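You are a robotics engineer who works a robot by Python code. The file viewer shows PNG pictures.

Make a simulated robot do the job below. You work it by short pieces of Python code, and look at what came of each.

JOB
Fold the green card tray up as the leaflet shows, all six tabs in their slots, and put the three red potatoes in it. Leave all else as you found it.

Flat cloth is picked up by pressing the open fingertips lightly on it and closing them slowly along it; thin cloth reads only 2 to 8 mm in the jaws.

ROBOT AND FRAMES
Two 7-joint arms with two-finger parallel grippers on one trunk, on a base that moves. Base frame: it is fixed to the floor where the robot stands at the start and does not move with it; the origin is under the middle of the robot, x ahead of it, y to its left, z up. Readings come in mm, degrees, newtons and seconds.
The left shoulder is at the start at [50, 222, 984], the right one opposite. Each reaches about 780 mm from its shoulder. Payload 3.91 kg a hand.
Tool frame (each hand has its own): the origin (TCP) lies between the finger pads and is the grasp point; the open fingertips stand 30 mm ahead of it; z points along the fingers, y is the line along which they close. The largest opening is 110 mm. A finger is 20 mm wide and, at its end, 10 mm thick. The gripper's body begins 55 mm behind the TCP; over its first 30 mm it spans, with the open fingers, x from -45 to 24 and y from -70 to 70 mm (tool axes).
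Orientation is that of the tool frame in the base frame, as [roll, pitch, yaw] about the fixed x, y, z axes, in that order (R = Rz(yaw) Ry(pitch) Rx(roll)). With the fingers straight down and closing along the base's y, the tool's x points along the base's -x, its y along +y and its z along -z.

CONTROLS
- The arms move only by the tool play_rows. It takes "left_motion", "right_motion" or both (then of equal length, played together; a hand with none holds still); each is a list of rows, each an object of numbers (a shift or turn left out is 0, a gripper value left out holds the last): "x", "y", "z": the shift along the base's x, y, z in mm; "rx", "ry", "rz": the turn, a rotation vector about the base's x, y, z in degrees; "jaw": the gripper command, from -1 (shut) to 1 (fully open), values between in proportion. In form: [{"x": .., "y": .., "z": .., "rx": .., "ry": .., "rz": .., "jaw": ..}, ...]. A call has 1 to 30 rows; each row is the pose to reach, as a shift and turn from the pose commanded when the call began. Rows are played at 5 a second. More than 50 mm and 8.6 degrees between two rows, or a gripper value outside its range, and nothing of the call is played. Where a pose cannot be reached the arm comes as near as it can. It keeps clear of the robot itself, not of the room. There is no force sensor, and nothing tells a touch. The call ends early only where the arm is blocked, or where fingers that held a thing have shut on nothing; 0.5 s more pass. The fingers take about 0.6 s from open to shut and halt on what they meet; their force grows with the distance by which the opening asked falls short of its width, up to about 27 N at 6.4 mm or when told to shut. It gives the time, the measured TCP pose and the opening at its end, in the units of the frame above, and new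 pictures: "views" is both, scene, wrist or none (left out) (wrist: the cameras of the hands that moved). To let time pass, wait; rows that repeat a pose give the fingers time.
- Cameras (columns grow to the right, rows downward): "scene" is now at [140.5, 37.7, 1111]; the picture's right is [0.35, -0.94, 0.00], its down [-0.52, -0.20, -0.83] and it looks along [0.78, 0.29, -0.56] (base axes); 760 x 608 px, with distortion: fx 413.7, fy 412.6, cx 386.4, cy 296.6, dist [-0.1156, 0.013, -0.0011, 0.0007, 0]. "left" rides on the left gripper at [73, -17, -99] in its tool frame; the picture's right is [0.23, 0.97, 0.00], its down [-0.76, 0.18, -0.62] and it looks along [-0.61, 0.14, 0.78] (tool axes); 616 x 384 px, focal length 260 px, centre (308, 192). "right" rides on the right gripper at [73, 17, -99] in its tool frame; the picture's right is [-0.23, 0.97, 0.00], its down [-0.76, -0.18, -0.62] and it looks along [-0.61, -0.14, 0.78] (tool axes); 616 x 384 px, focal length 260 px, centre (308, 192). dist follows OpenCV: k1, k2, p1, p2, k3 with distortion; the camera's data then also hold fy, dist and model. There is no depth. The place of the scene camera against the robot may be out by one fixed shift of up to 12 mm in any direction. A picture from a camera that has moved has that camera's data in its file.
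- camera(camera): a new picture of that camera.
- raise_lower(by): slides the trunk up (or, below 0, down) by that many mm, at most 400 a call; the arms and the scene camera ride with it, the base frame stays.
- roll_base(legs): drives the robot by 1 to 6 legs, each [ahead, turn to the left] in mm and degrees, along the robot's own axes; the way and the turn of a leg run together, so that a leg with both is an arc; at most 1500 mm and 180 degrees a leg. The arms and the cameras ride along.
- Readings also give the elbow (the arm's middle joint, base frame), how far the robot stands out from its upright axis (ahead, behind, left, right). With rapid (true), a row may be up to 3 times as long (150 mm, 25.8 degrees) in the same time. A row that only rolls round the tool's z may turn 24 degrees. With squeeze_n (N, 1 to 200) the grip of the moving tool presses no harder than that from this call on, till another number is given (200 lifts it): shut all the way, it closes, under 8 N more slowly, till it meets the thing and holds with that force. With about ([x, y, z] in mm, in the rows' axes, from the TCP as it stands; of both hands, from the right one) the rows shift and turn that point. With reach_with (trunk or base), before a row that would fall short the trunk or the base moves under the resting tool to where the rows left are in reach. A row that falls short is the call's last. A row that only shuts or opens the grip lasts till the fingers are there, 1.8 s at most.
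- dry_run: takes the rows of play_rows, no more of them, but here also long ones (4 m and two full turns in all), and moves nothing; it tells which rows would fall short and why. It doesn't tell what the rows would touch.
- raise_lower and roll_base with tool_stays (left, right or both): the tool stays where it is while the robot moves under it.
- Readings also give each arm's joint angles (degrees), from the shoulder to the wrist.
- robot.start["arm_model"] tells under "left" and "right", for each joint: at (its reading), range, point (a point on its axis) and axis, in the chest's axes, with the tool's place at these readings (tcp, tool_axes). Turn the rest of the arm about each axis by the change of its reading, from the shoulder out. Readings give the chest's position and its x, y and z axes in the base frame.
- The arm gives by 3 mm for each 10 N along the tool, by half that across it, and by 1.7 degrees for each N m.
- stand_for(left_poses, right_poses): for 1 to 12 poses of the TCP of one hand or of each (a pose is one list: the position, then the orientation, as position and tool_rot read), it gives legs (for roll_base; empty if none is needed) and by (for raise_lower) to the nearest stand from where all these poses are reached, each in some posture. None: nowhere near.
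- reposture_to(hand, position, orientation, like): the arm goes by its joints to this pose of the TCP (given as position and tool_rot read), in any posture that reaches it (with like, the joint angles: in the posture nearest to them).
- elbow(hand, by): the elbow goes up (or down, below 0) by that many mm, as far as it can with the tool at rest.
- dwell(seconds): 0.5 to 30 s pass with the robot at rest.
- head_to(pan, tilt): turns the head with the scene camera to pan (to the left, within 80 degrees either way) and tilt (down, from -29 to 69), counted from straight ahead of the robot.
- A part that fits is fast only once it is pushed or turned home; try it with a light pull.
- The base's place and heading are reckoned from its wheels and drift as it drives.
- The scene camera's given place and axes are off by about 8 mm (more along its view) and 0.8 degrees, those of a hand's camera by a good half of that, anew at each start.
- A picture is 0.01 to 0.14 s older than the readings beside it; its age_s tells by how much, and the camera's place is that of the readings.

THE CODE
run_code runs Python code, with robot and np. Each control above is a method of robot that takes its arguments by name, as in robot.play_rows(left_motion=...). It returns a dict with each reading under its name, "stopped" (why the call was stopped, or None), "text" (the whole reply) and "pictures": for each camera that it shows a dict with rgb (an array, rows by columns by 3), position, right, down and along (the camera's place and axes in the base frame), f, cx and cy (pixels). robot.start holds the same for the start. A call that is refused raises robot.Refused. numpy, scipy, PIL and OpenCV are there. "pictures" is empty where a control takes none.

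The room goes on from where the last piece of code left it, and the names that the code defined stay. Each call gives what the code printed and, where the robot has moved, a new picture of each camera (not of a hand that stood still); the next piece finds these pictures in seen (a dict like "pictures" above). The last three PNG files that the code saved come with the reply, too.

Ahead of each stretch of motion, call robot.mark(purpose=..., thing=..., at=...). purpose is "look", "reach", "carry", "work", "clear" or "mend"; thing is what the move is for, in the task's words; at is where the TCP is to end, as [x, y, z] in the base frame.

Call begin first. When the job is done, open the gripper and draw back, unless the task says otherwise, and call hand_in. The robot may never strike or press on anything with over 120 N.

Request:
begin()

```text
The code runs in /workdir/runs/start0.
time: 0.0
left_position: [327.0, 348.9, 966.7]
left_tool_rot: [-180.0, 0.0, 179.9]
left_width: 110.2
left_joint angles: [0.6, 120.2, 16.5, 114.7, 124.3, -91.2, 29.3]
left_elbow: [65.6, 479.9, 1137.4]
right_position: [341.4, -0.5, 973.2]
right_tool_rot: [179.9, -0.1, -179.9]
right_width: 110.1
right_joint angles: [110.1, 14.8, -77.4, 100.0, -67.2, 103.1, -89.9]
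right_elbow: [326.6, -282.4, 1087.8]
trunk travel left (down, up): [-226.0, 256.0]
robot x, y, heading: [1.1, 0.3, 0.1]
stands out: [396.0, 293.0, 550.0, 335.0]
chest position: [0.1, -0.4, 984.5]
chest axes: [[1.0, 0.0, 0.0], [0.0, 1.0, 0.0], [0.0, 0.0, 1.0]]
head pan, tilt: [20.6, 33.8]
at 0 s; pictures: scene, right, left
```

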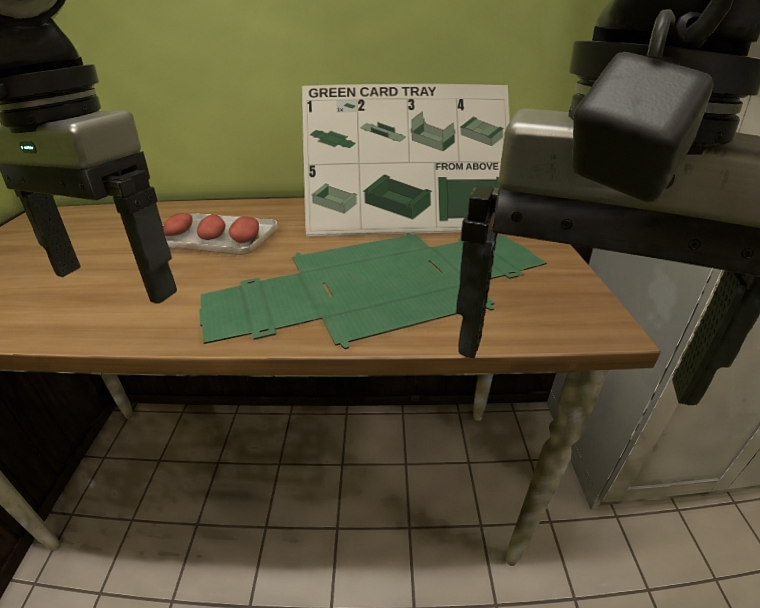

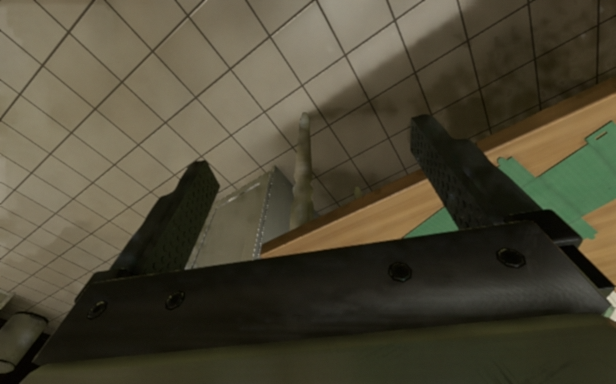

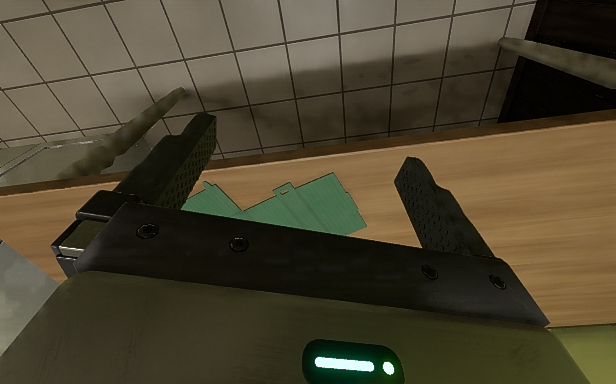

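```python
import cv2, json
from PIL import Image
print(robot.start.keys())
print(robot.start['text'])
print(json.dumps(robot.start['arm_model']))
P=robot.start['pictures']
for k,v in P.items():
    print(k,{a:b for a,b in v.items() if a!='rgb'})
def crop(p,box,s,name):
    im=Image.fromarray(p['rgb'] if isinstance(p,dict) else p).crop(box)
    im=im.resize((int(im.width*s),int(im.height*s)),Image.LANCZOS); im.save(name)
crop(P['scene'],(295,75,520,245),5,'a.png')
crop(P['scene'],(180,215,570,365),3.5,'b.png')
```

```text
dict_keys(['stopped', 'text', 'time', 'left_position', 'left_tool_rot', 'left_width', 'left_joint angles', 'left_elbow', 'right_position', 'right_tool_rot', 'right_width', 'right_joint angles', 'right_elbow', 'trunk travel left (down, up)', 'robot x, y, heading', 'stands out', 'chest position', 'chest axes', 'head pan, tilt', 'pictures', 'arm_model'])
time: 0.0
left_position: [327.0, 348.9, 966.7]
left_tool_rot: [-180.0, 0.0, 179.9]
left_width: 110.2
left_joint angles: [0.6, 120.2, 16.5, 114.7, 124.3, -91.2, 29.3]
left_elbow: [65.6, 479.9, 1137.4]
right_position: [341.4, -0.5, 973.2]
right_tool_rot: [179.9, -0.1, -179.9]
right_width: 110.1
right_joint angles: [110.1, 14.8, -77.4, 100.0, -67.2, 103.1, -89.9]
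right_elbow: [326.6, -282.4, 1087.8]
trunk travel left (down, up): [-226.0, 256.0]
robot x, y, heading: [1.1, 0.3, 0.1]
stands out: [396.0, 293.0, 550.0, 335.0]
chest position: [0.1, -0.4, 984.5]
chest axes: [[1.0, 0.0, 0.0], [0.0, 1.0, 0.0], [0.0, 0.0, 1.0]]
head pan, tilt: [20.6, 33.8]
{"left": {"at": [0.63, 120.19, 16.46, 114.68, 124.31, -91.24, 29.35], "range": [[-66.0, 170.0], [-23.0, 147.0], [-147.0, 147.0], [2.0, 144.0], [-164.0, 164.0], [-115.0, 115.0], [-172.0, 172.0]], "point": [[50.0, 157.8, 0.0], [50.0, 222.2, 0.0], [49.5, 299.4, 44.9], [67.5, 476.6, 154.7], [155.7, 446.0, 168.0], [326.3, 349.9, 172.4], [326.3, 349.9, 117.4]], "axis": [[0.0, -1.0, 0.0], [0.9999, 0.0, 0.011], [0.0055, -0.8644, -0.5028], [0.2923, 0.4822, -0.8258], [-0.8712, 0.4904, -0.0221], [-0.4905, -0.8714, 0.0001], [-0.0003, 0.0003, 1.0]], "slides": [false, false, false, false, false, false, false], "tcp": [326.3, 349.9, -17.6], "tool_axes": [[-1.0, 0.0004, -0.0003], [0.0004, 1.0, -0.0003], [0.0003, -0.0003, -1.0]]}, "right": {"at": [110.13, 14.83, -77.43, 100.04, -67.15, 103.13, -89.89], "range": [[-66.0, 170.0], [-23.0, 147.0], [-147.0, 147.0], [2.0, 144.0], [-164.0, 164.0], [-115.0, 115.0], [-172.0, 172.0]], "point": [[50.0, -157.8, 0.0], [50.0, -222.2, 0.0], [131.0, -245.1, 29.7], [323.3, -279.6, 104.8], [341.6, -191.6, 133.4], [341.4, -0.9, 178.0], [341.4, -0.8, 123.0]], "axis": [[0.0, -1.0, 0.0], [0.3442, 0.0, -0.9389], [0.9076, -0.256, 0.3328], [-0.3883, -0.2103, 0.8972], [-0.001, 0.9737, 0.2278], [-1.0, -0.001, -0.0002], [0.0002, 0.0006, -1.0]], "slides": [false, false, false, false, false, false, false], "tcp": [341.5, -0.8, -12.0], "tool_axes": [[-1.0, 0.0008, -0.0002], [0.0008, 1.0, 0.0006], [0.0002, 0.0006, -1.0]]}}
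scene {'position': array([ 140.5,   37.7, 1111. ]), 'right': array([ 0.3512, -0.9363,  0.    ]), 'down': array([-0.5213, -0.1955, -0.8306]), 'along': array([ 0.7778,  0.2917, -0.5568]), 'f': 413.7, 'cx': 386.4, 'cy': 296.6, 'fy': 412.6, 'dist': array([-0.1156,  0.013 , -0.0011,  0.0007,  0.    ]), 'model': 'radial', 'age_s': 0.134}
right {'position': array([ 267.4,   14.8, 1072.1]), 'right': array([0.2291, 0.9735, 0.0021]), 'down': array([ 0.7614, -0.1805,  0.6227]), 'along': array([ 0.6065, -0.141 , -0.7825]), 'f': 259.5, 'cx': 308.0, 'cy': 192.0, 'age_s': 0.116}
left {'position': array([ 252.7,  332.4, 1065.8]), 'right': array([-2.256e-01,  9.742e-01, -8.000e-04]), 'down': array([0.7618, 0.177 , 0.6232]), 'along': array([ 0.6072,  0.14  , -0.7821]), 'f': 259.5, 'cx': 308.0, 'cy': 192.0, 'age_s': 0.111}
at 0 s; pictures: a.png, b.png
```

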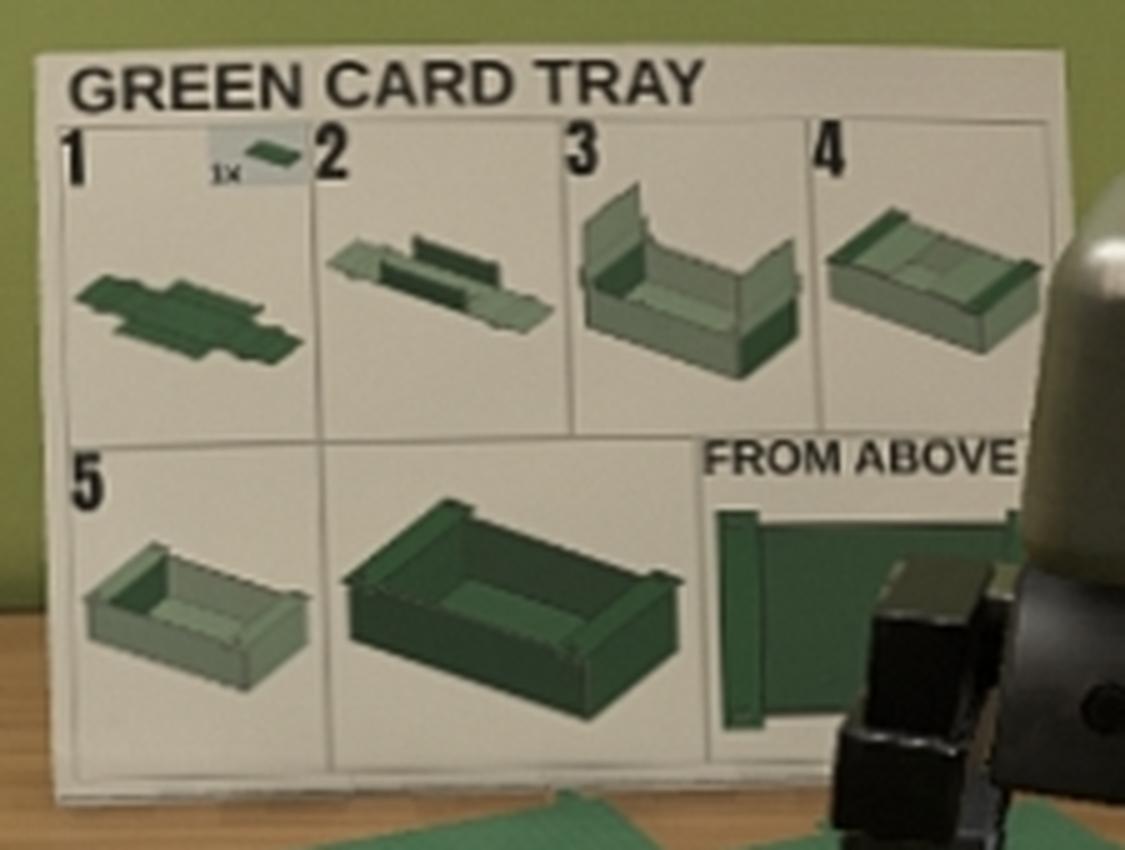

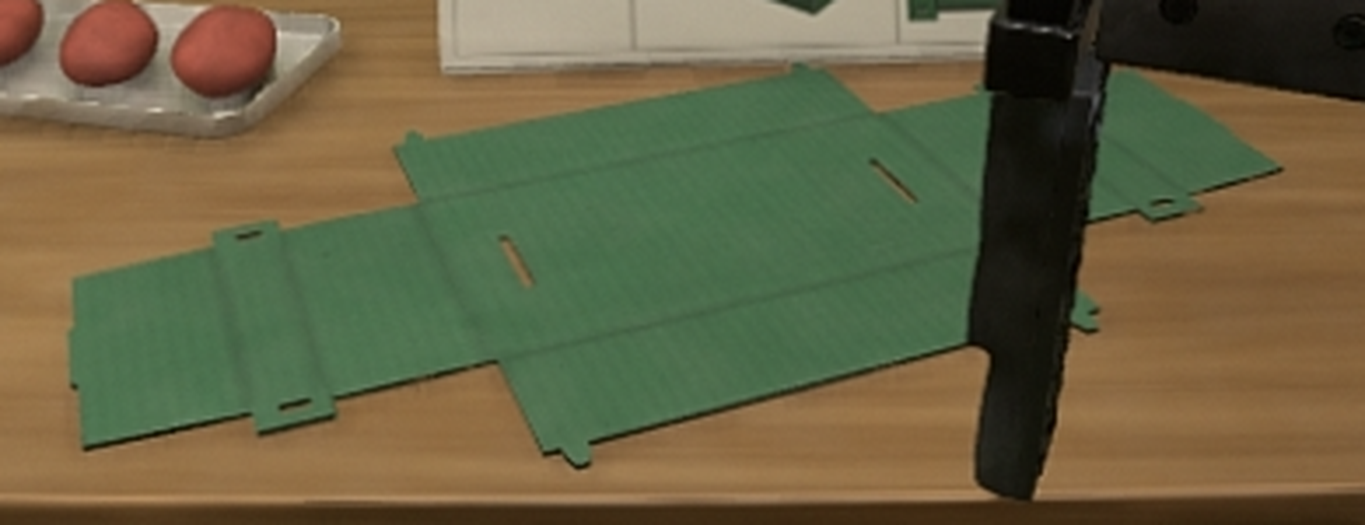

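```python
from scipy.spatial.transform import Rotation as Rot
def avg(cam,n=6):
    ps=[robot.camera(camera=cam)['pictures'][cam] for i in range(n)]
    p=dict(ps[-1]); p['rgb']=np.mean([q['rgb'].astype(float) for q in ps],0).round().astype(np.uint8); return p
def KD(p):
    return np.array([[p['f'],0,p['cx']],[0,p.get('fy',p['f']),p['cy']],[0,0,1.]]), np.array(p.get('dist',np.zeros(5)),float)
def Rc(p):
    M=np.array([p['right'],p['down'],p['along']],float).T
    u,s,vt=np.linalg.svd(M); return u@vt
def ray(p,uv):
    K,D=KD(p); n=cv2.undistortPointsIter(np.array([[uv]],float),K,D,None,None,(3,50,1e-9))[0,0]
    d=Rc(p)@np.array([n[0],n[1],1]); return np.array(p['position'],float),d/np.linalg.norm(d)
def onz(p,uv,z):
    o,d=ray(p,uv); return o+d*(z-o[2])/d[2]
def proj(p,X):
    K,D=KD(p); X=np.atleast_2d(np.array(X,float)); Xc=(X-p['position'])@Rc(p)
    x=Xc[:,0]/Xc[:,2]; y=Xc[:,1]/Xc[:,2]; r2=x*x+y*y; k=1+D[0]*r2+D[1]*r2*r2+D[4]*r2**3
    xd=x*k+2*D[2]*x*y+D[3]*(r2+2*x*x); yd=y*k+D[2]*(r2+2*y*y)+2*D[3]*x*y
    return np.c_[K[0,0]*xd+K[0,2],K[1,1]*yd+K[1,2]]
def tri(*a):
    A=np.zeros((3,3));b=np.zeros(3);rs=[]
    for p,uv in a:
        o,d=ray(p,uv);M=np.eye(3)-np.outer(d,d);A+=M;b+=M@o;rs.append((o,M))
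    X=np.linalg.solve(A,b); return X,[np.linalg.norm(M@(X-o)) for o,M in rs]
np.set_printoptions(precision=2,suppress=True,linewidth=160)
S0=avg('scene');L0=avg('left');R0=avg('right')
crop(S0,(190,225,380,360),7,'a.png')
crop(L0,(170,150,390,260),6,'b.png')
crop(R0,(396,90,616,260),6,'c.png')
```

```text
at 0 s; pictures: a.png, b.png, c.png
```

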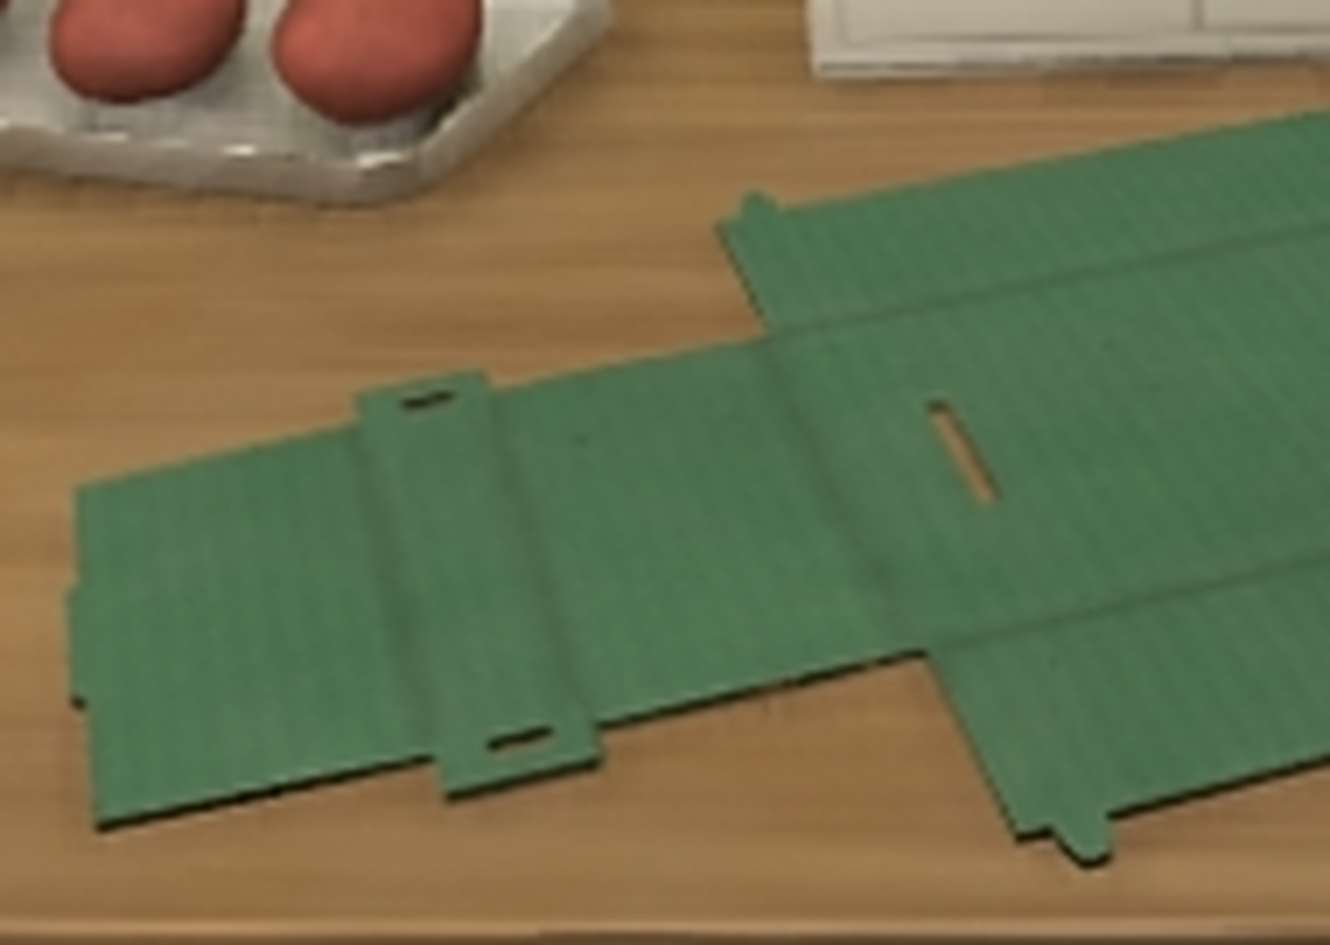

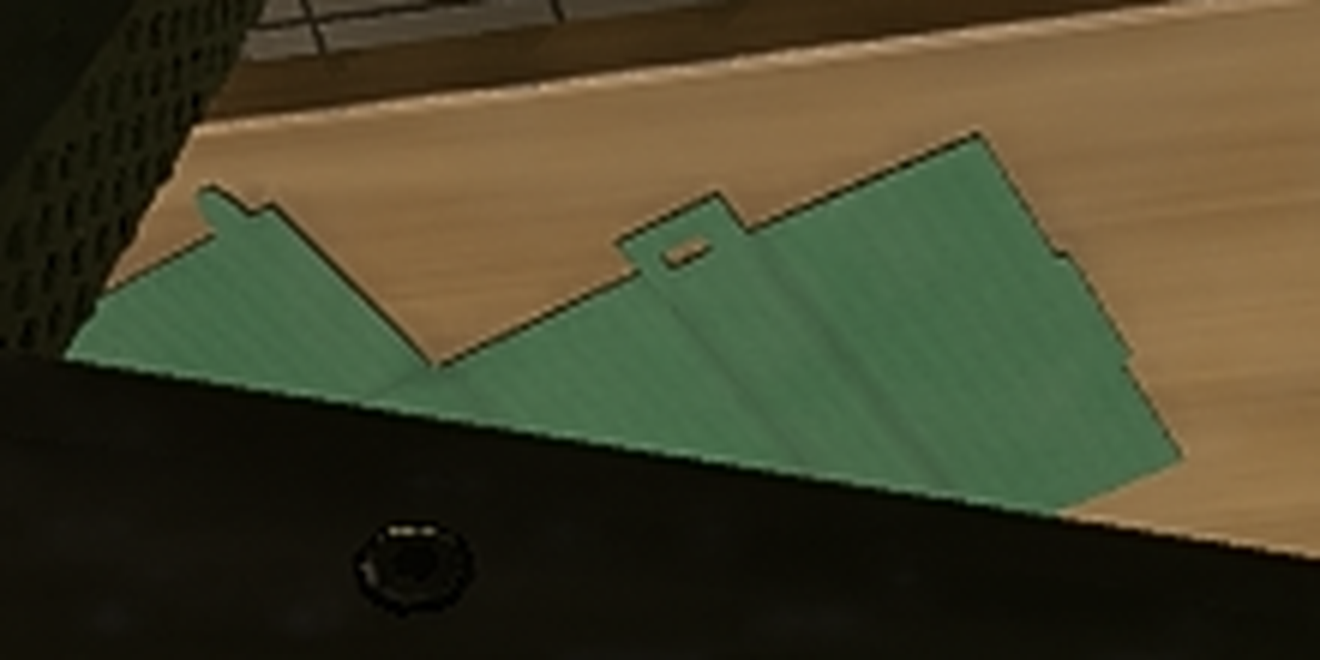

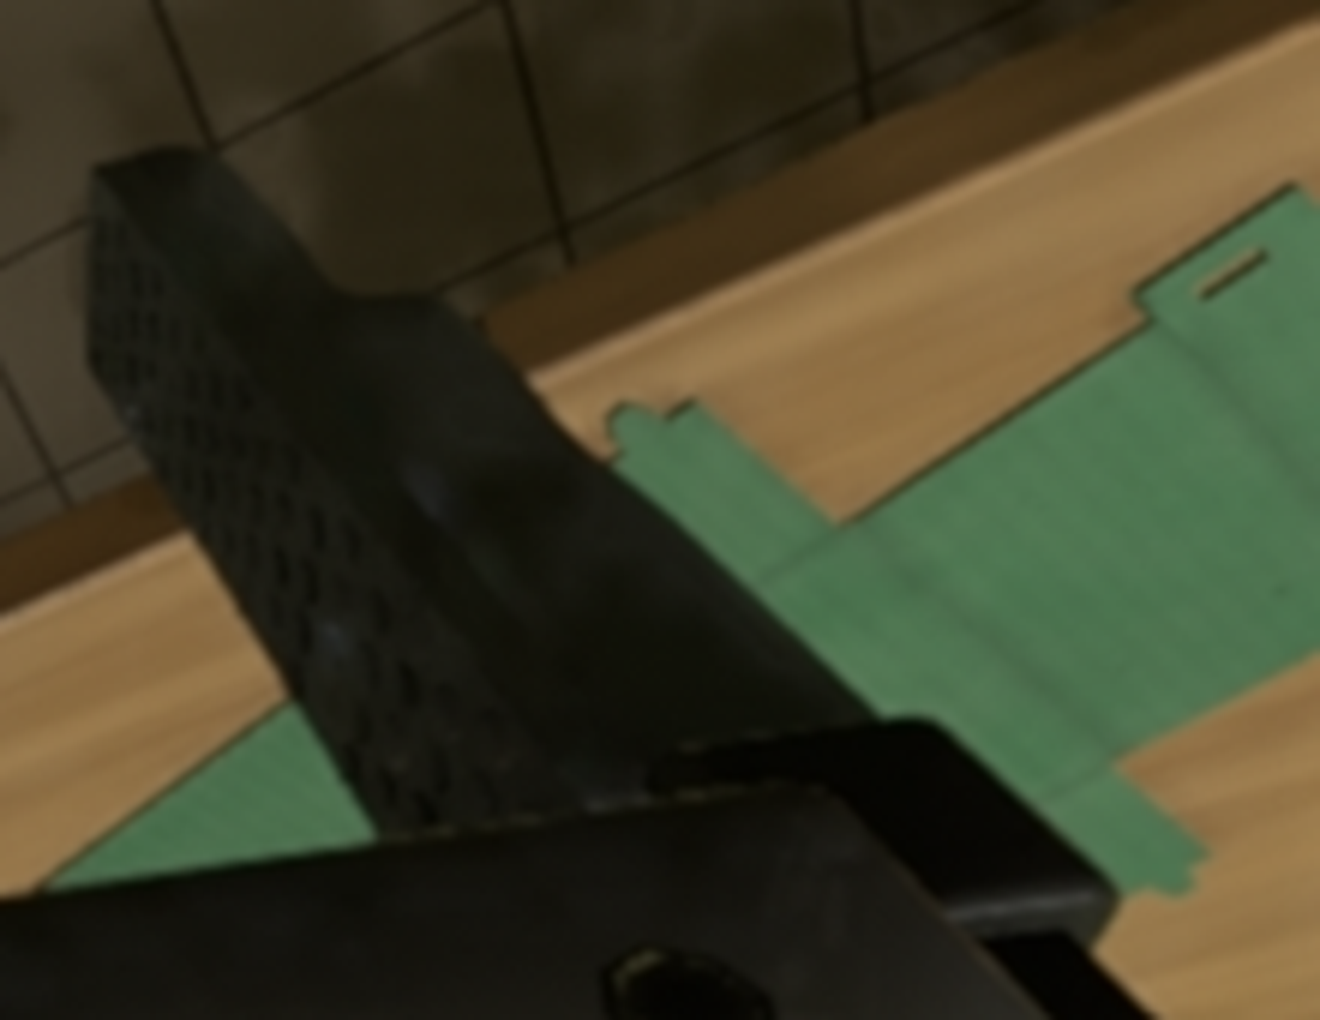

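```python
s=lambda u,v:(190+u/7,225+v/7); l=lambda u,v:(170+u/6,150+v/6); r=lambda u,v:(396+u/6,90+v/6)
pts={'flapN':[(S0,s(97,822)),(L0,l(979,135))],
'flapF':[(S0,s(78,488)),(L0,l(1183,457))],
'earN1':[(S0,s(445,793)),(L0,l(717,196)),(R0,r(1295,188))],
'earN2':[(S0,s(604,757)),(L0,l(617,245)),(R0,r(1136,296))],
'baseN':[(S0,s(927,648)),(L0,l(438,370)),(R0,r(838,528))],
'wallN':[(S0,s(1018,833)),(L0,l(272,207)),(R0,r(695,403))],
'baseF':[(S0,s(768,335)),(R0,r(1115,765))],
'wallF':[(S0,s(718,222)),(R0,r(1210,853))]}
for k,v in pts.items():
    print(k,tri(*v), tri(*v[1:]) if len(v)==3 else '')
```

```text
flapN (array([446.96, 415.03, 756.97]), [np.float64(2.1480583233940207), np.float64(2.1480583233939625)]) 
flapF (array([540.46, 502.64, 755.98]), [np.float64(1.885135116736397), np.float64(1.8851351167363135)]) 
earN1 (array([482.47, 357.89, 757.17]), [np.float64(4.237626334578), np.float64(1.2295537727737367), np.float64(5.194632592038825)]) (array([482.97, 357.03, 760.07]), [np.float64(3.0458273864052643), np.float64(3.045827386405187)])
earN2 (array([503.71, 335.83, 756.65]), [np.float64(4.078552757957437), np.float64(1.0485246785239803), np.float64(5.005600534237029)]) (array([503.82, 335.3 , 759.74]), [np.float64(2.88985147013193), np.float64(2.8898514701319034)])
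baseN (array([561.23, 294.27, 753.41]), [np.float64(3.2363499363219184), np.float64(1.3429017047924472), np.float64(4.50048964118829)]) (array([561.46, 293.96, 755.5 ]), [np.float64(2.869247363905764), np.float64(2.869247363905884)])
wallN (array([513.41, 249.78, 754.43]), [np.float64(3.1747543567563454), np.float64(1.2594840588771785), np.float64(4.374261012783219)]) (array([513.5 , 249.72, 756.78]), [np.float64(2.7372976980060835), np.float64(2.737297698006114)])
baseF (array([687.98, 411.03, 737.86]), [np.float64(5.566524011237774), np.float64(5.566524011237794)]) 
wallF (array([738.74, 456.92, 736.79]), [np.float64(5.546528800665717), np.float64(5.546528800665683)])
at 0 s; pictures: none, as the robot has not moved
```

```python
def topview(p,z,x0,x1,y0,y1,s,name,grid=50):
    # up = +x, left = +y
    xs=np.arange(x1,x0,-1/s); ys=np.arange(y1,y0,-1/s)
    X,Y=np.meshgrid(xs,ys,indexing='ij')
    uv=proj(p,np.c_[X.ravel(),Y.ravel(),np.full(X.size,z)]).reshape(*X.shape,2).astype(np.float32)-0.5
    im=cv2.remap(p['rgb'],uv[...,0],uv[...,1],cv2.INTER_CUBIC)
    if grid:
        ov=im.copy()
        for x in range(int(np.ceil(x0/grid)*grid),x1,grid):
            r_=int((x1-x)*s); cv2.line(ov,(0,r_),(im.shape[1],r_),(255,255,255),1); cv2.putText(im,str(x),(2,r_-2),0,0.45,(255,255,0),1)
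        for y in range(int(np.ceil(y0/grid)*grid),y1,grid):
            c=int((y1-y)*s); cv2.line(ov,(c,0),(c,im.shape[0]),(255,255,255),1); cv2.putText(im,str(y),(c+2,12),0,0.45,(255,255,0),1)
        im=cv2.addWeighted(im,0.8,ov,0.2,0)
    Image.fromarray(im).save(name)
topview(S0,755,200,1200,-300,900,1,'a.png',100)
crop(S0,(380,220,570,330),7,'b.png')
for n,uv in dict(tabR=(660,351),tabL=(0,354),tabM=(330,357.5),tabRB=(570,245),leafL=(306,236),leafR=(460,232),flapRN=(546,263),flapRF=(503,235)).items(): print(n,onz(S0,uv,755))
for k,v in pts.items(): print(k,onz(S0,v[0][1],755))
```

```text
tabR [ 643.08 -168.79  755.  ]
tabL [307.38 684.81 755.  ]
tabM [481.93 242.4  755.  ]
tabRB [933.92 -48.42 755.  ]
leafL [785.31 451.02 755.  ]
leafR [911.54 167.19 755.  ]
flapRN [839.78  -5.83 755.  ]
flapRF [929.68  82.59 755.  ]
flapN [445.96 416.54 755.  ]
flapF [538.81 502.75 755.  ]
earN1 [478.69 357.44 755.  ]
earN2 [499.61 334.35 755.  ]
baseN [554.42 291.42 755.  ]
wallN [508.28 247.71 755.  ]
baseF [654.03 387.82 755.  ]
wallF [700.16 430.13 755.  ]
at 0 s; pictures: a.png, b.png
```

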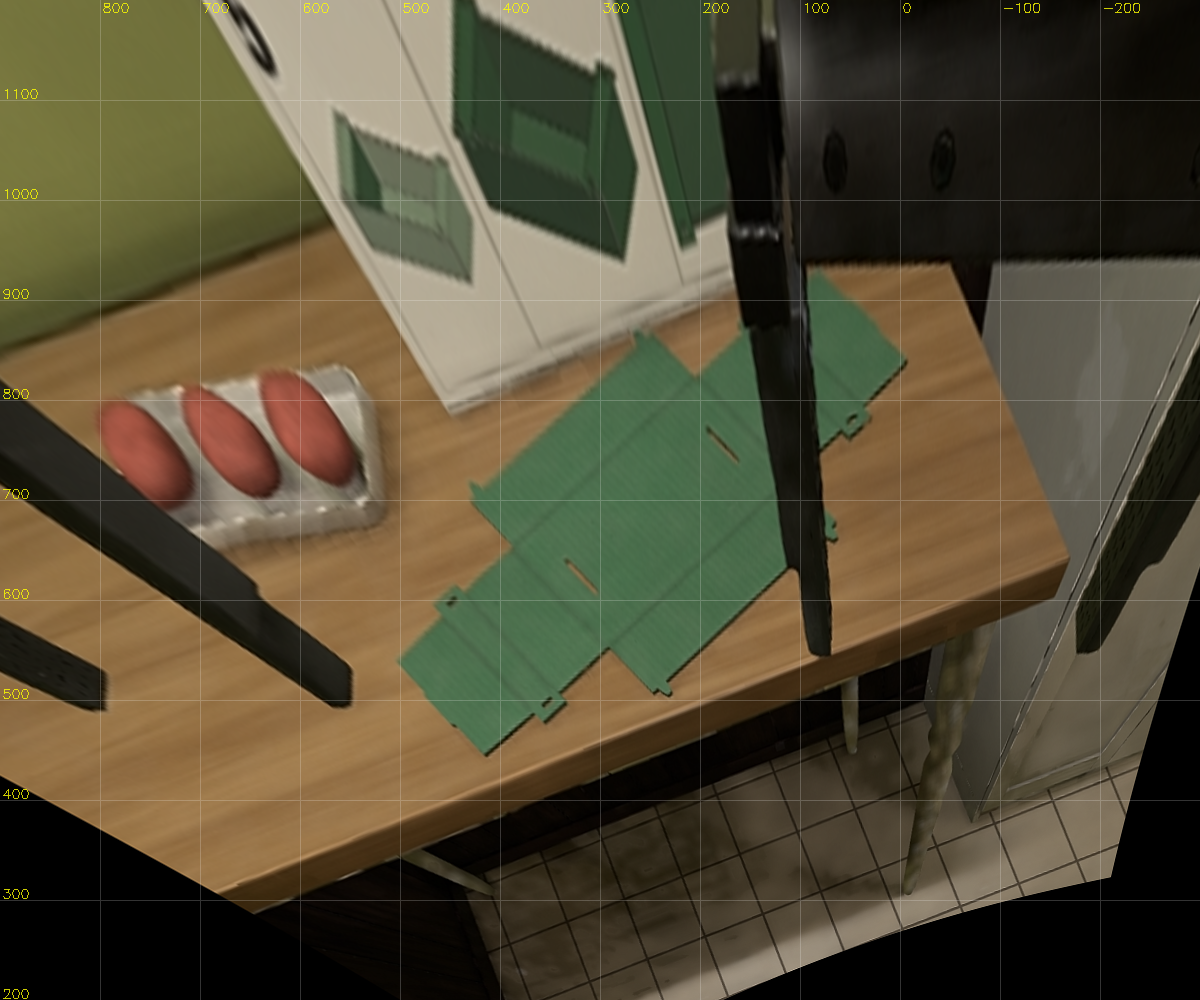

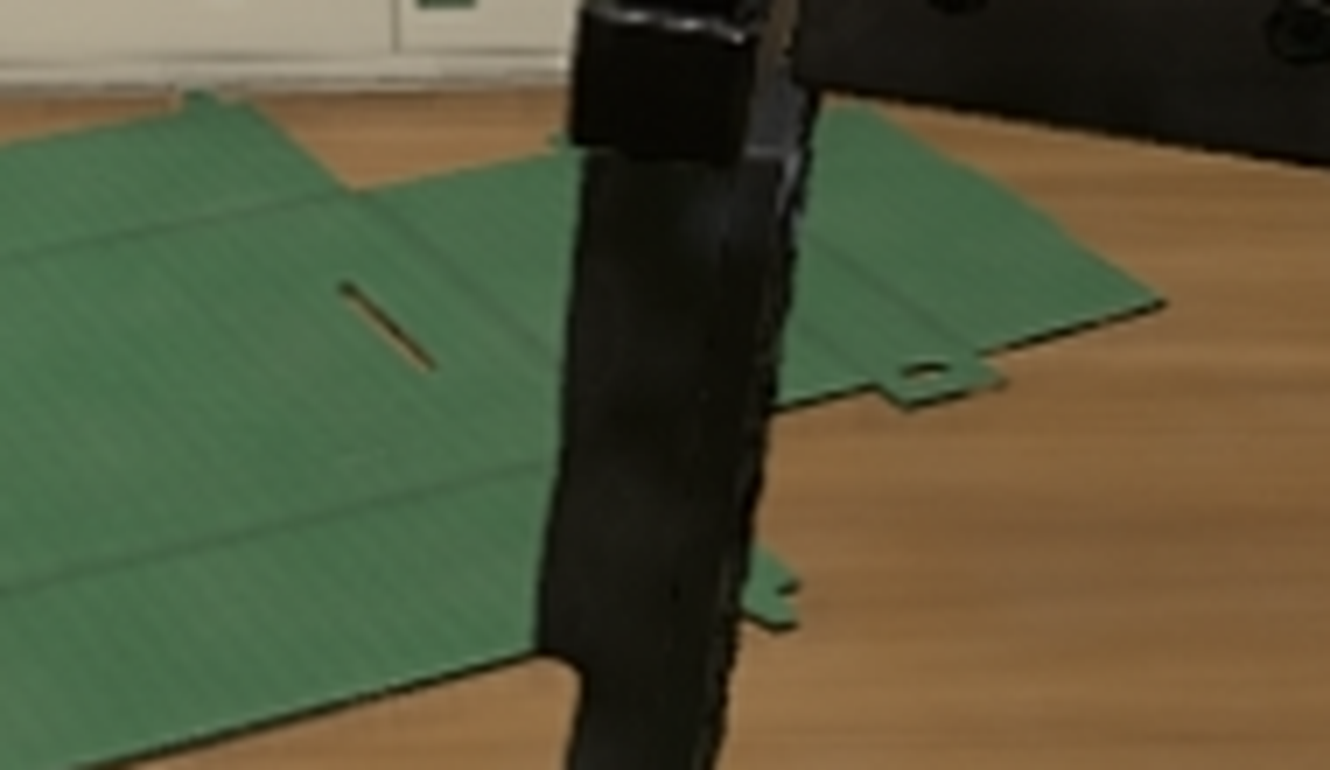

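```python
crop(S0,(440,170,540,370),6,'a.png')
crop(S0,(0,100,200,320),5,'b.png')
crop(S0,(305,98,505,232),7,'c.png')
```

```text
at 0 s; pictures: a.png, b.png, c.png
```

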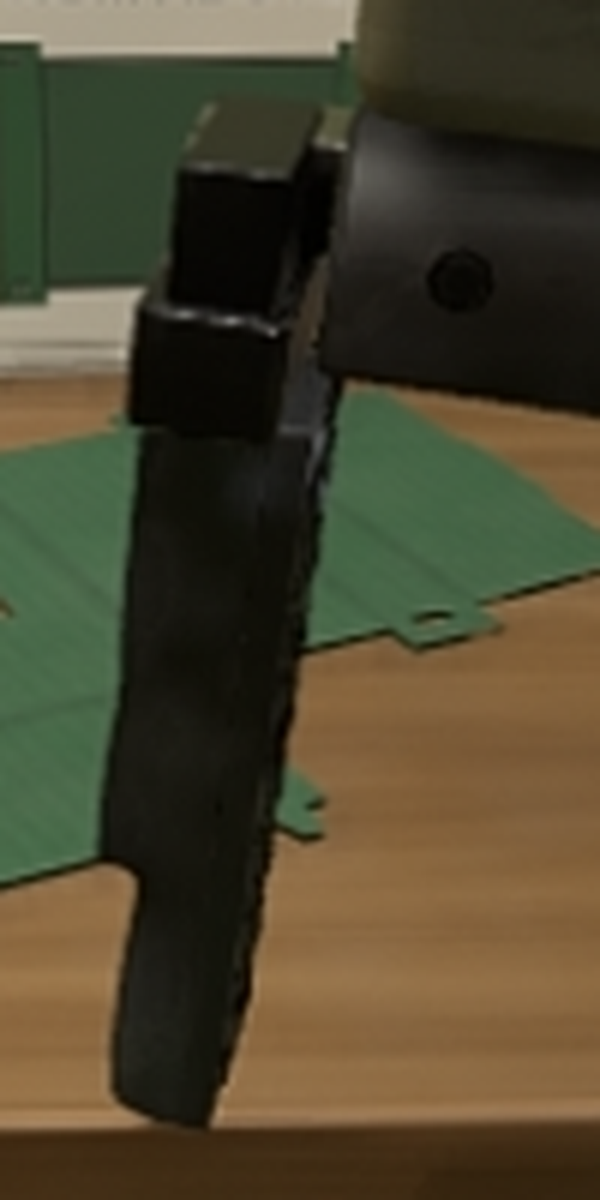

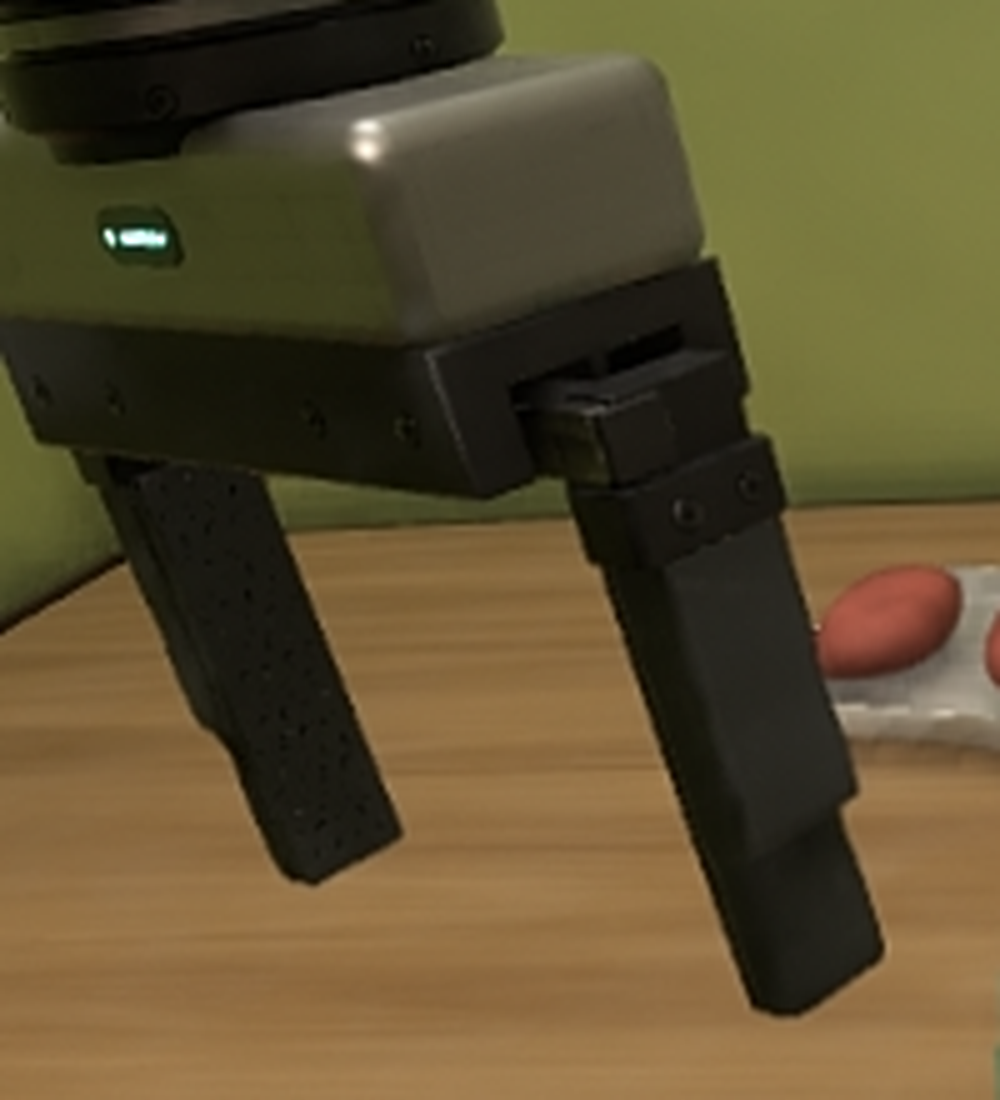

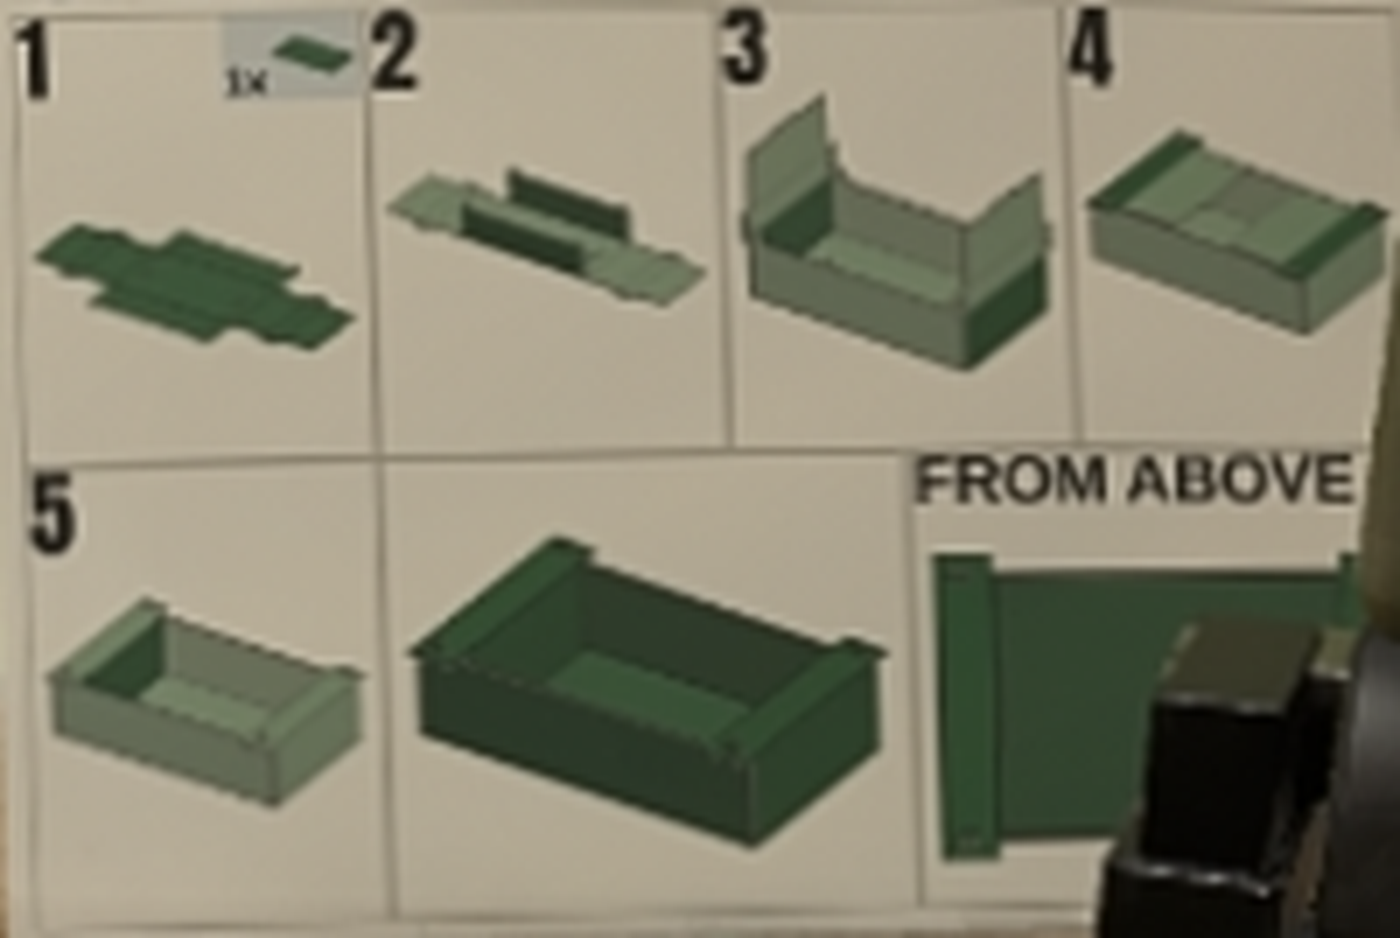

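```python
from scipy.optimize import least_squares
AM=robot.start['arm_model']
def fk(h,q):
    m=AM[h]; R=np.eye(3); t=np.zeros(3); pts=[]
    for i in range(7):
        p=np.array(m['point'][i]); a=np.array(m['axis'][i]); a=a/np.linalg.norm(a)
        pts.append(R@p+t)
        Ri=Rot.from_rotvec(a*np.radians(q[i]-m['at'][i])).as_matrix()
        t=R@(p-Ri@p)+t; R=R@Ri
    return R@np.array(m['tcp'])+t, R@np.array(m['tool_axes']).T, pts
def ik(h,p,R,q0):
    rg=np.array(AM[h]['range'])
    def f(q):
        pp,RR,_=fk(h,q); return np.r_[pp-p,np.degrees(Rot.from_matrix(RR@R.T).as_rotvec())*3,(q-q0)*0.02]
    s_=least_squares(f,np.clip(q0,rg[:,0]+1.1,rg[:,1]-1.1),bounds=(rg[:,0]+1,rg[:,1]-1))
    return s_.x,np.linalg.norm(s_.fun[:6])
Rd=np.diag([-1.,1,-1])
Rz=lambda a:Rot.from_euler('z',a,degrees=True).as_matrix()
Ry=lambda a:Rot.from_euler('y',a,degrees=True).as_matrix()
Rx=lambda a:Rot.from_euler('x',a,degrees=True).as_matrix()
for n,uv in dict(backleft=(25,211),leftedge=(0,226),back=(300,198),leafL=(306,236),leafR=(460,232),tabR=(660,351),tabL=(0,354),p1=(244,230),p2=(211,228),p3=(178,225)).items(): print(n,Rz(-21.5)@onz(S0,uv,755 if n[0]!='p' else 785))
for cz in (984,1060):
  for h,sg in (('left',1),('right',-1)):
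    q0=np.array(robot.start[h+'_joint angles'])
    for p,yaw in [((420,0,785),-90),((300,0,785),-90),((540,0,785),-90),((420,270*sg,785),0),((420,50*sg,900),0),((420,0,800),0),((500,100*sg,785),21)]:
        q,e=ik(h,np.array(p)-[0,0,cz],Rz(yaw)@Rd,q0); print(cz,h,p,yaw,q.round(),round(e,1),(fk(h,q)[2][3]+[0,0,cz]).round())
```

```text
backleft [1094.    918.44  755.  ]
leftedge [1001.21  919.89  755.  ]
back [1112.93  179.03  755.  ]
leafL [895.97 131.82 755.  ]
leafR [ 909.39 -178.52  755.  ]
tabR [ 536.47 -392.73  755.  ]
tabL [536.98 524.51 755.  ]
p1 [863.7 243.4 785. ]
p2 [876.4  312.97 785.  ]
p3 [895.17 388.51 785.  ]
984 left (420, 0, 785) -90 [-65. 146.  62. 116. 102. -50. -15.] 88.1 [ 287.  374. 1084.]
984 left (300, 0, 785) -90 [-65. 146.  66. 132.  98. -53.   3.] 71.9 [ 286.  374. 1085.]
984 left (540, 0, 785) -90 [-65. 146.  58. 103. 105. -44. -29.] 128.0 [ 287.  375. 1083.]
984 left (420, 270, 785) 0 [-45. 139.  26. 109. 117. -54.  40.] 0.0 [ 225.  411. 1135.]
984 left (420, 50, 900) 0 [-65. 146.  80. 107. 110. -78.  71.] 40.9 [ 285.  372. 1090.]
984 left (420, 0, 800) 0 [-65. 146.  64. 115. 103. -53.  75.] 84.5 [ 286.  374. 1085.]
984 left (500, 100, 785) 21 [-65. 146.  56. 100. 107. -57.  78.] 53.2 [ 287.  375. 1082.]
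984 right (420, 0, 785) -90 [ 93.  14. -95.  93. -87.  85. -12.] 0.0 [ 343. -277.  998.]
984 right (300, 0, 785) -90 [ 92.  16. -94. 118. -90.  86.  12.] 0.0 [ 341. -285.  994.]
984 right (540, 0, 785) -90 [ 92.   2. -96.  55. -85.  86. -38.] 0.0 [ 348. -215.  993.]
984 right (420, -270, 785) 0 [  92.   61.  -94.  109.  -90.   88. -132.] 0.0 [ 214. -472.  987.]
984 right (420, -50, 900) 0 [ 102.   23.  -85.   96.  -78.   99. -105.] 0.0 [ 326. -319. 1043.]
984 right (420, 0, 800) 0 [  93.   15.  -93.   93.  -87.   88. -102.] 0.0 [ 343. -278. 1000.]
984 right (500, -100, 785) 21 [  91.   25.  -94.   83.  -88.   87. -144.] 0.0 [ 328. -331.  990.]
1060 left (420, 0, 785) -90 [-65. 146.  50. 119.  95. -38. -13.] 113.7 [ 287.  376. 1156.]
1060 left (300, 0, 785) -90 [-65. 146.  51. 134.  87. -40.   4.] 97.8 [ 287.  376. 1157.]
1060 left (540, 0, 785) -90 [-65. 146.  49. 106. 101. -33. -27.] 153.3 [ 287.  376. 1156.]
1060 left (420, 270, 785) 0 [-57. 141.  25. 106. 109. -45.  44.] 0.0 [ 259.  402. 1175.]
1060 left (420, 50, 900) 0 [-65. 146.  67. 112. 106. -64.  72.] 47.3 [ 286.  373. 1162.]
1060 left (420, 0, 800) 0 [-65. 146.  52. 118.  97. -40.  77.] 107.7 [ 287.  376. 1157.]
1060 left (500, 100, 785) 21 [-65. 146.  45. 104. 104. -41.  79.] 78.8 [ 287.  377. 1155.]
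1060 right (420, 0, 785) -90 [ 83.  14. -97.  91. -97.  81. -12.] 0.0 [ 341. -274. 1020.]
1060 right (300, 0, 785) -90 [  76.   16.  -94.  116. -106.   88.   10.] 0.0 [ 332. -287.  989.]
1060 right (540, 0, 785) -90 [ 84.   1. -99.  52. -89.  79. -39.] 0.0 [ 346. -207. 1027.]
1060 right (420, -270, 785) 0 [  85.   59. -100.  106.  -97.   77. -131.] 0.0 [ 220. -467. 1042.]
1060 right (420, -50, 900) 0 [  95.   24.  -91.   99.  -85.   91. -104.] 0.0 [ 329. -324. 1085.]
1060 right (420, 0, 800) 0 [  87.   14.  -99.   92.  -94.   80. -102.] 0.0 [ 343. -274. 1039.]
1060 right (500, -100, 785) 21 [  85.   24.  -99.   80.  -93.   79. -144.] 0.0 [ 329. -325. 1033.]
at 0 s; pictures: none, as the robot has not moved
```

```python
robot.mark(purpose='reach',thing='green card tray',at=[533,202,973])
r1=robot.roll_base(legs=[[40,21.5],[190,0]]); print(r1['text'])
r2=robot.head_to(pan=0,tilt=47); print(r2['text'])
S1=avg('scene');L1=avg('left');R1=avg('right')
```

```text
time: 2.9
left_position: [392.6, 525.0, 967.0]
left_tool_rot: [180.0, 0.1, -158.4]
left_width: 110.2
left_joint angles: [0.7, 120.2, 16.4, 114.7, 124.3, -91.3, 29.3]
left_elbow: [102.0, 546.9, 1138.2]
right_position: [537.5, 203.9, 972.8]
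right_tool_rot: [180.0, -0.1, -158.4]
right_width: 110.1
right_joint angles: [110.1, 14.8, -77.4, 100.0, -67.2, 103.1, -89.9]
right_elbow: [622.1, -59.4, 1087.9]
trunk travel left (down, up): [-226.0, 256.0]
robot x, y, heading: [217.0, 74.9, 21.8]
stands out: [396.0, 293.0, 550.0, 335.0]
chest position: [218.8, 79.6, 984.5]
chest axes: [[0.9293, 0.3693, -0.0001], [-0.3693, 0.9293, 0.0], [0.0001, 0.0001, 1.0]]
head pan, tilt: [20.6, 33.8]
time: 4.2
left_position: [393.2, 525.5, 965.7]
left_tool_rot: [180.0, 0.1, -158.5]
left_width: 110.2
left_joint angles: [0.7, 120.1, 16.4, 114.7, 124.3, -91.3, 29.3]
left_elbow: [102.0, 546.9, 1138.2]
right_position: [537.1, 204.9, 972.3]
right_tool_rot: [180.0, -0.1, -158.4]
right_width: 110.1
right_joint angles: [110.1, 14.8, -77.4, 100.0, -67.2, 103.1, -89.9]
right_elbow: [622.3, -59.9, 1087.8]
trunk travel left (down, up): [-226.0, 256.0]
robot x, y, heading: [219.6, 78.9, 21.5]
stands out: [396.0, 293.0, 550.0, 335.0]
chest position: [218.1, 78.5, 984.7]
chest axes: [[0.9293, 0.3693, 0.0], [-0.3693, 0.9293, 0.0], [0.0, 0.0, 1.0]]
head pan, tilt: [0.0, 46.9]
at 4 s; pictures: scene, right, left
```

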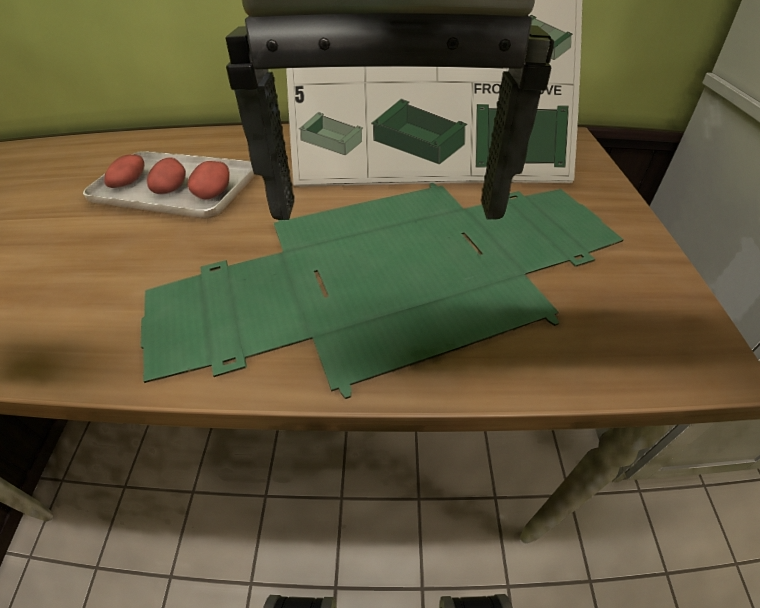

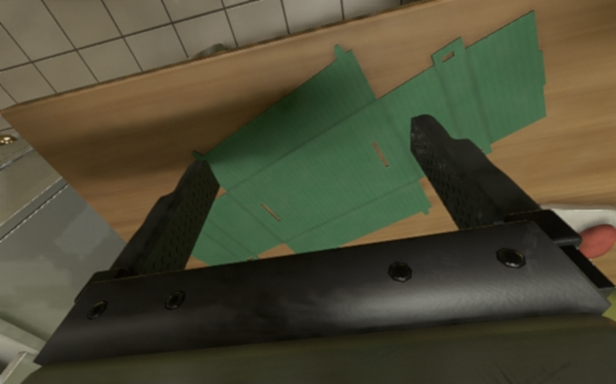

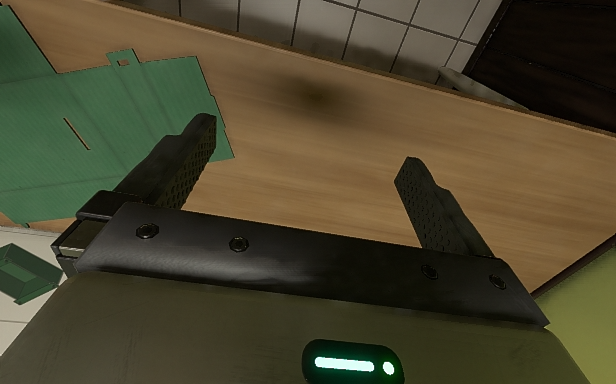

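```python
O=np.array([218.5,79,0]); HD=21.6; RW=Rz(HD)
toW=lambda p:RW.T@(np.array(p,float)-O); toB=lambda p:RW@np.array(p,float)+O
def picW(p):
    q=dict(p); q['position']=toW(p['position'])
    for k in('right','down','along'): q[k]=RW.T@np.array(p[k])
    return q
crop(S1,(130,210,370,410),6,'a.png')
crop(S1,(410,175,640,335),6,'b.png')
crop(L1,(0,0,240,235),5,'c.png')
for p in (S1,L1,R1): print({k:v for k,v in picW(p).items() if k in('position','right','down','along')})
print(toW(r2['left_position']),toW(r2['right_position']))
for i in range(3):
    t=robot.camera(camera='left'); print(t['text'] if i==0 else '', t['pictures']['left']['position'])
```

```text
{'position': array([ 135.63,    0.29, 1087.7 ]), 'right': array([ 0., -1.,  0.]), 'down': array([-0.73, -0.  , -0.68]), 'along': array([ 0.68,  0.  , -0.73])}
{'position': array([ 255.2 ,  334.33, 1065.  ]), 'right': array([-0.23,  0.97, -0.  ]), 'down': array([0.76, 0.18, 0.62]), 'along': array([ 0.61,  0.14, -0.78])}
{'position': array([ 267.46,   14.89, 1072.  ]), 'right': array([0.23, 0.97, 0.  ]), 'down': array([ 0.76, -0.18,  0.62]), 'along': array([ 0.61, -0.14, -0.78])}
[326.8  350.83 965.7 ] [342.57  -0.23 972.3 ]
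taken [ 332.7  483.8 1065. ]
 [ 332.7  483.8 1065. ]
 [ 332.7  483.8 1065. ]
at 4 s; pictures: a.png, b.png, c.png
```

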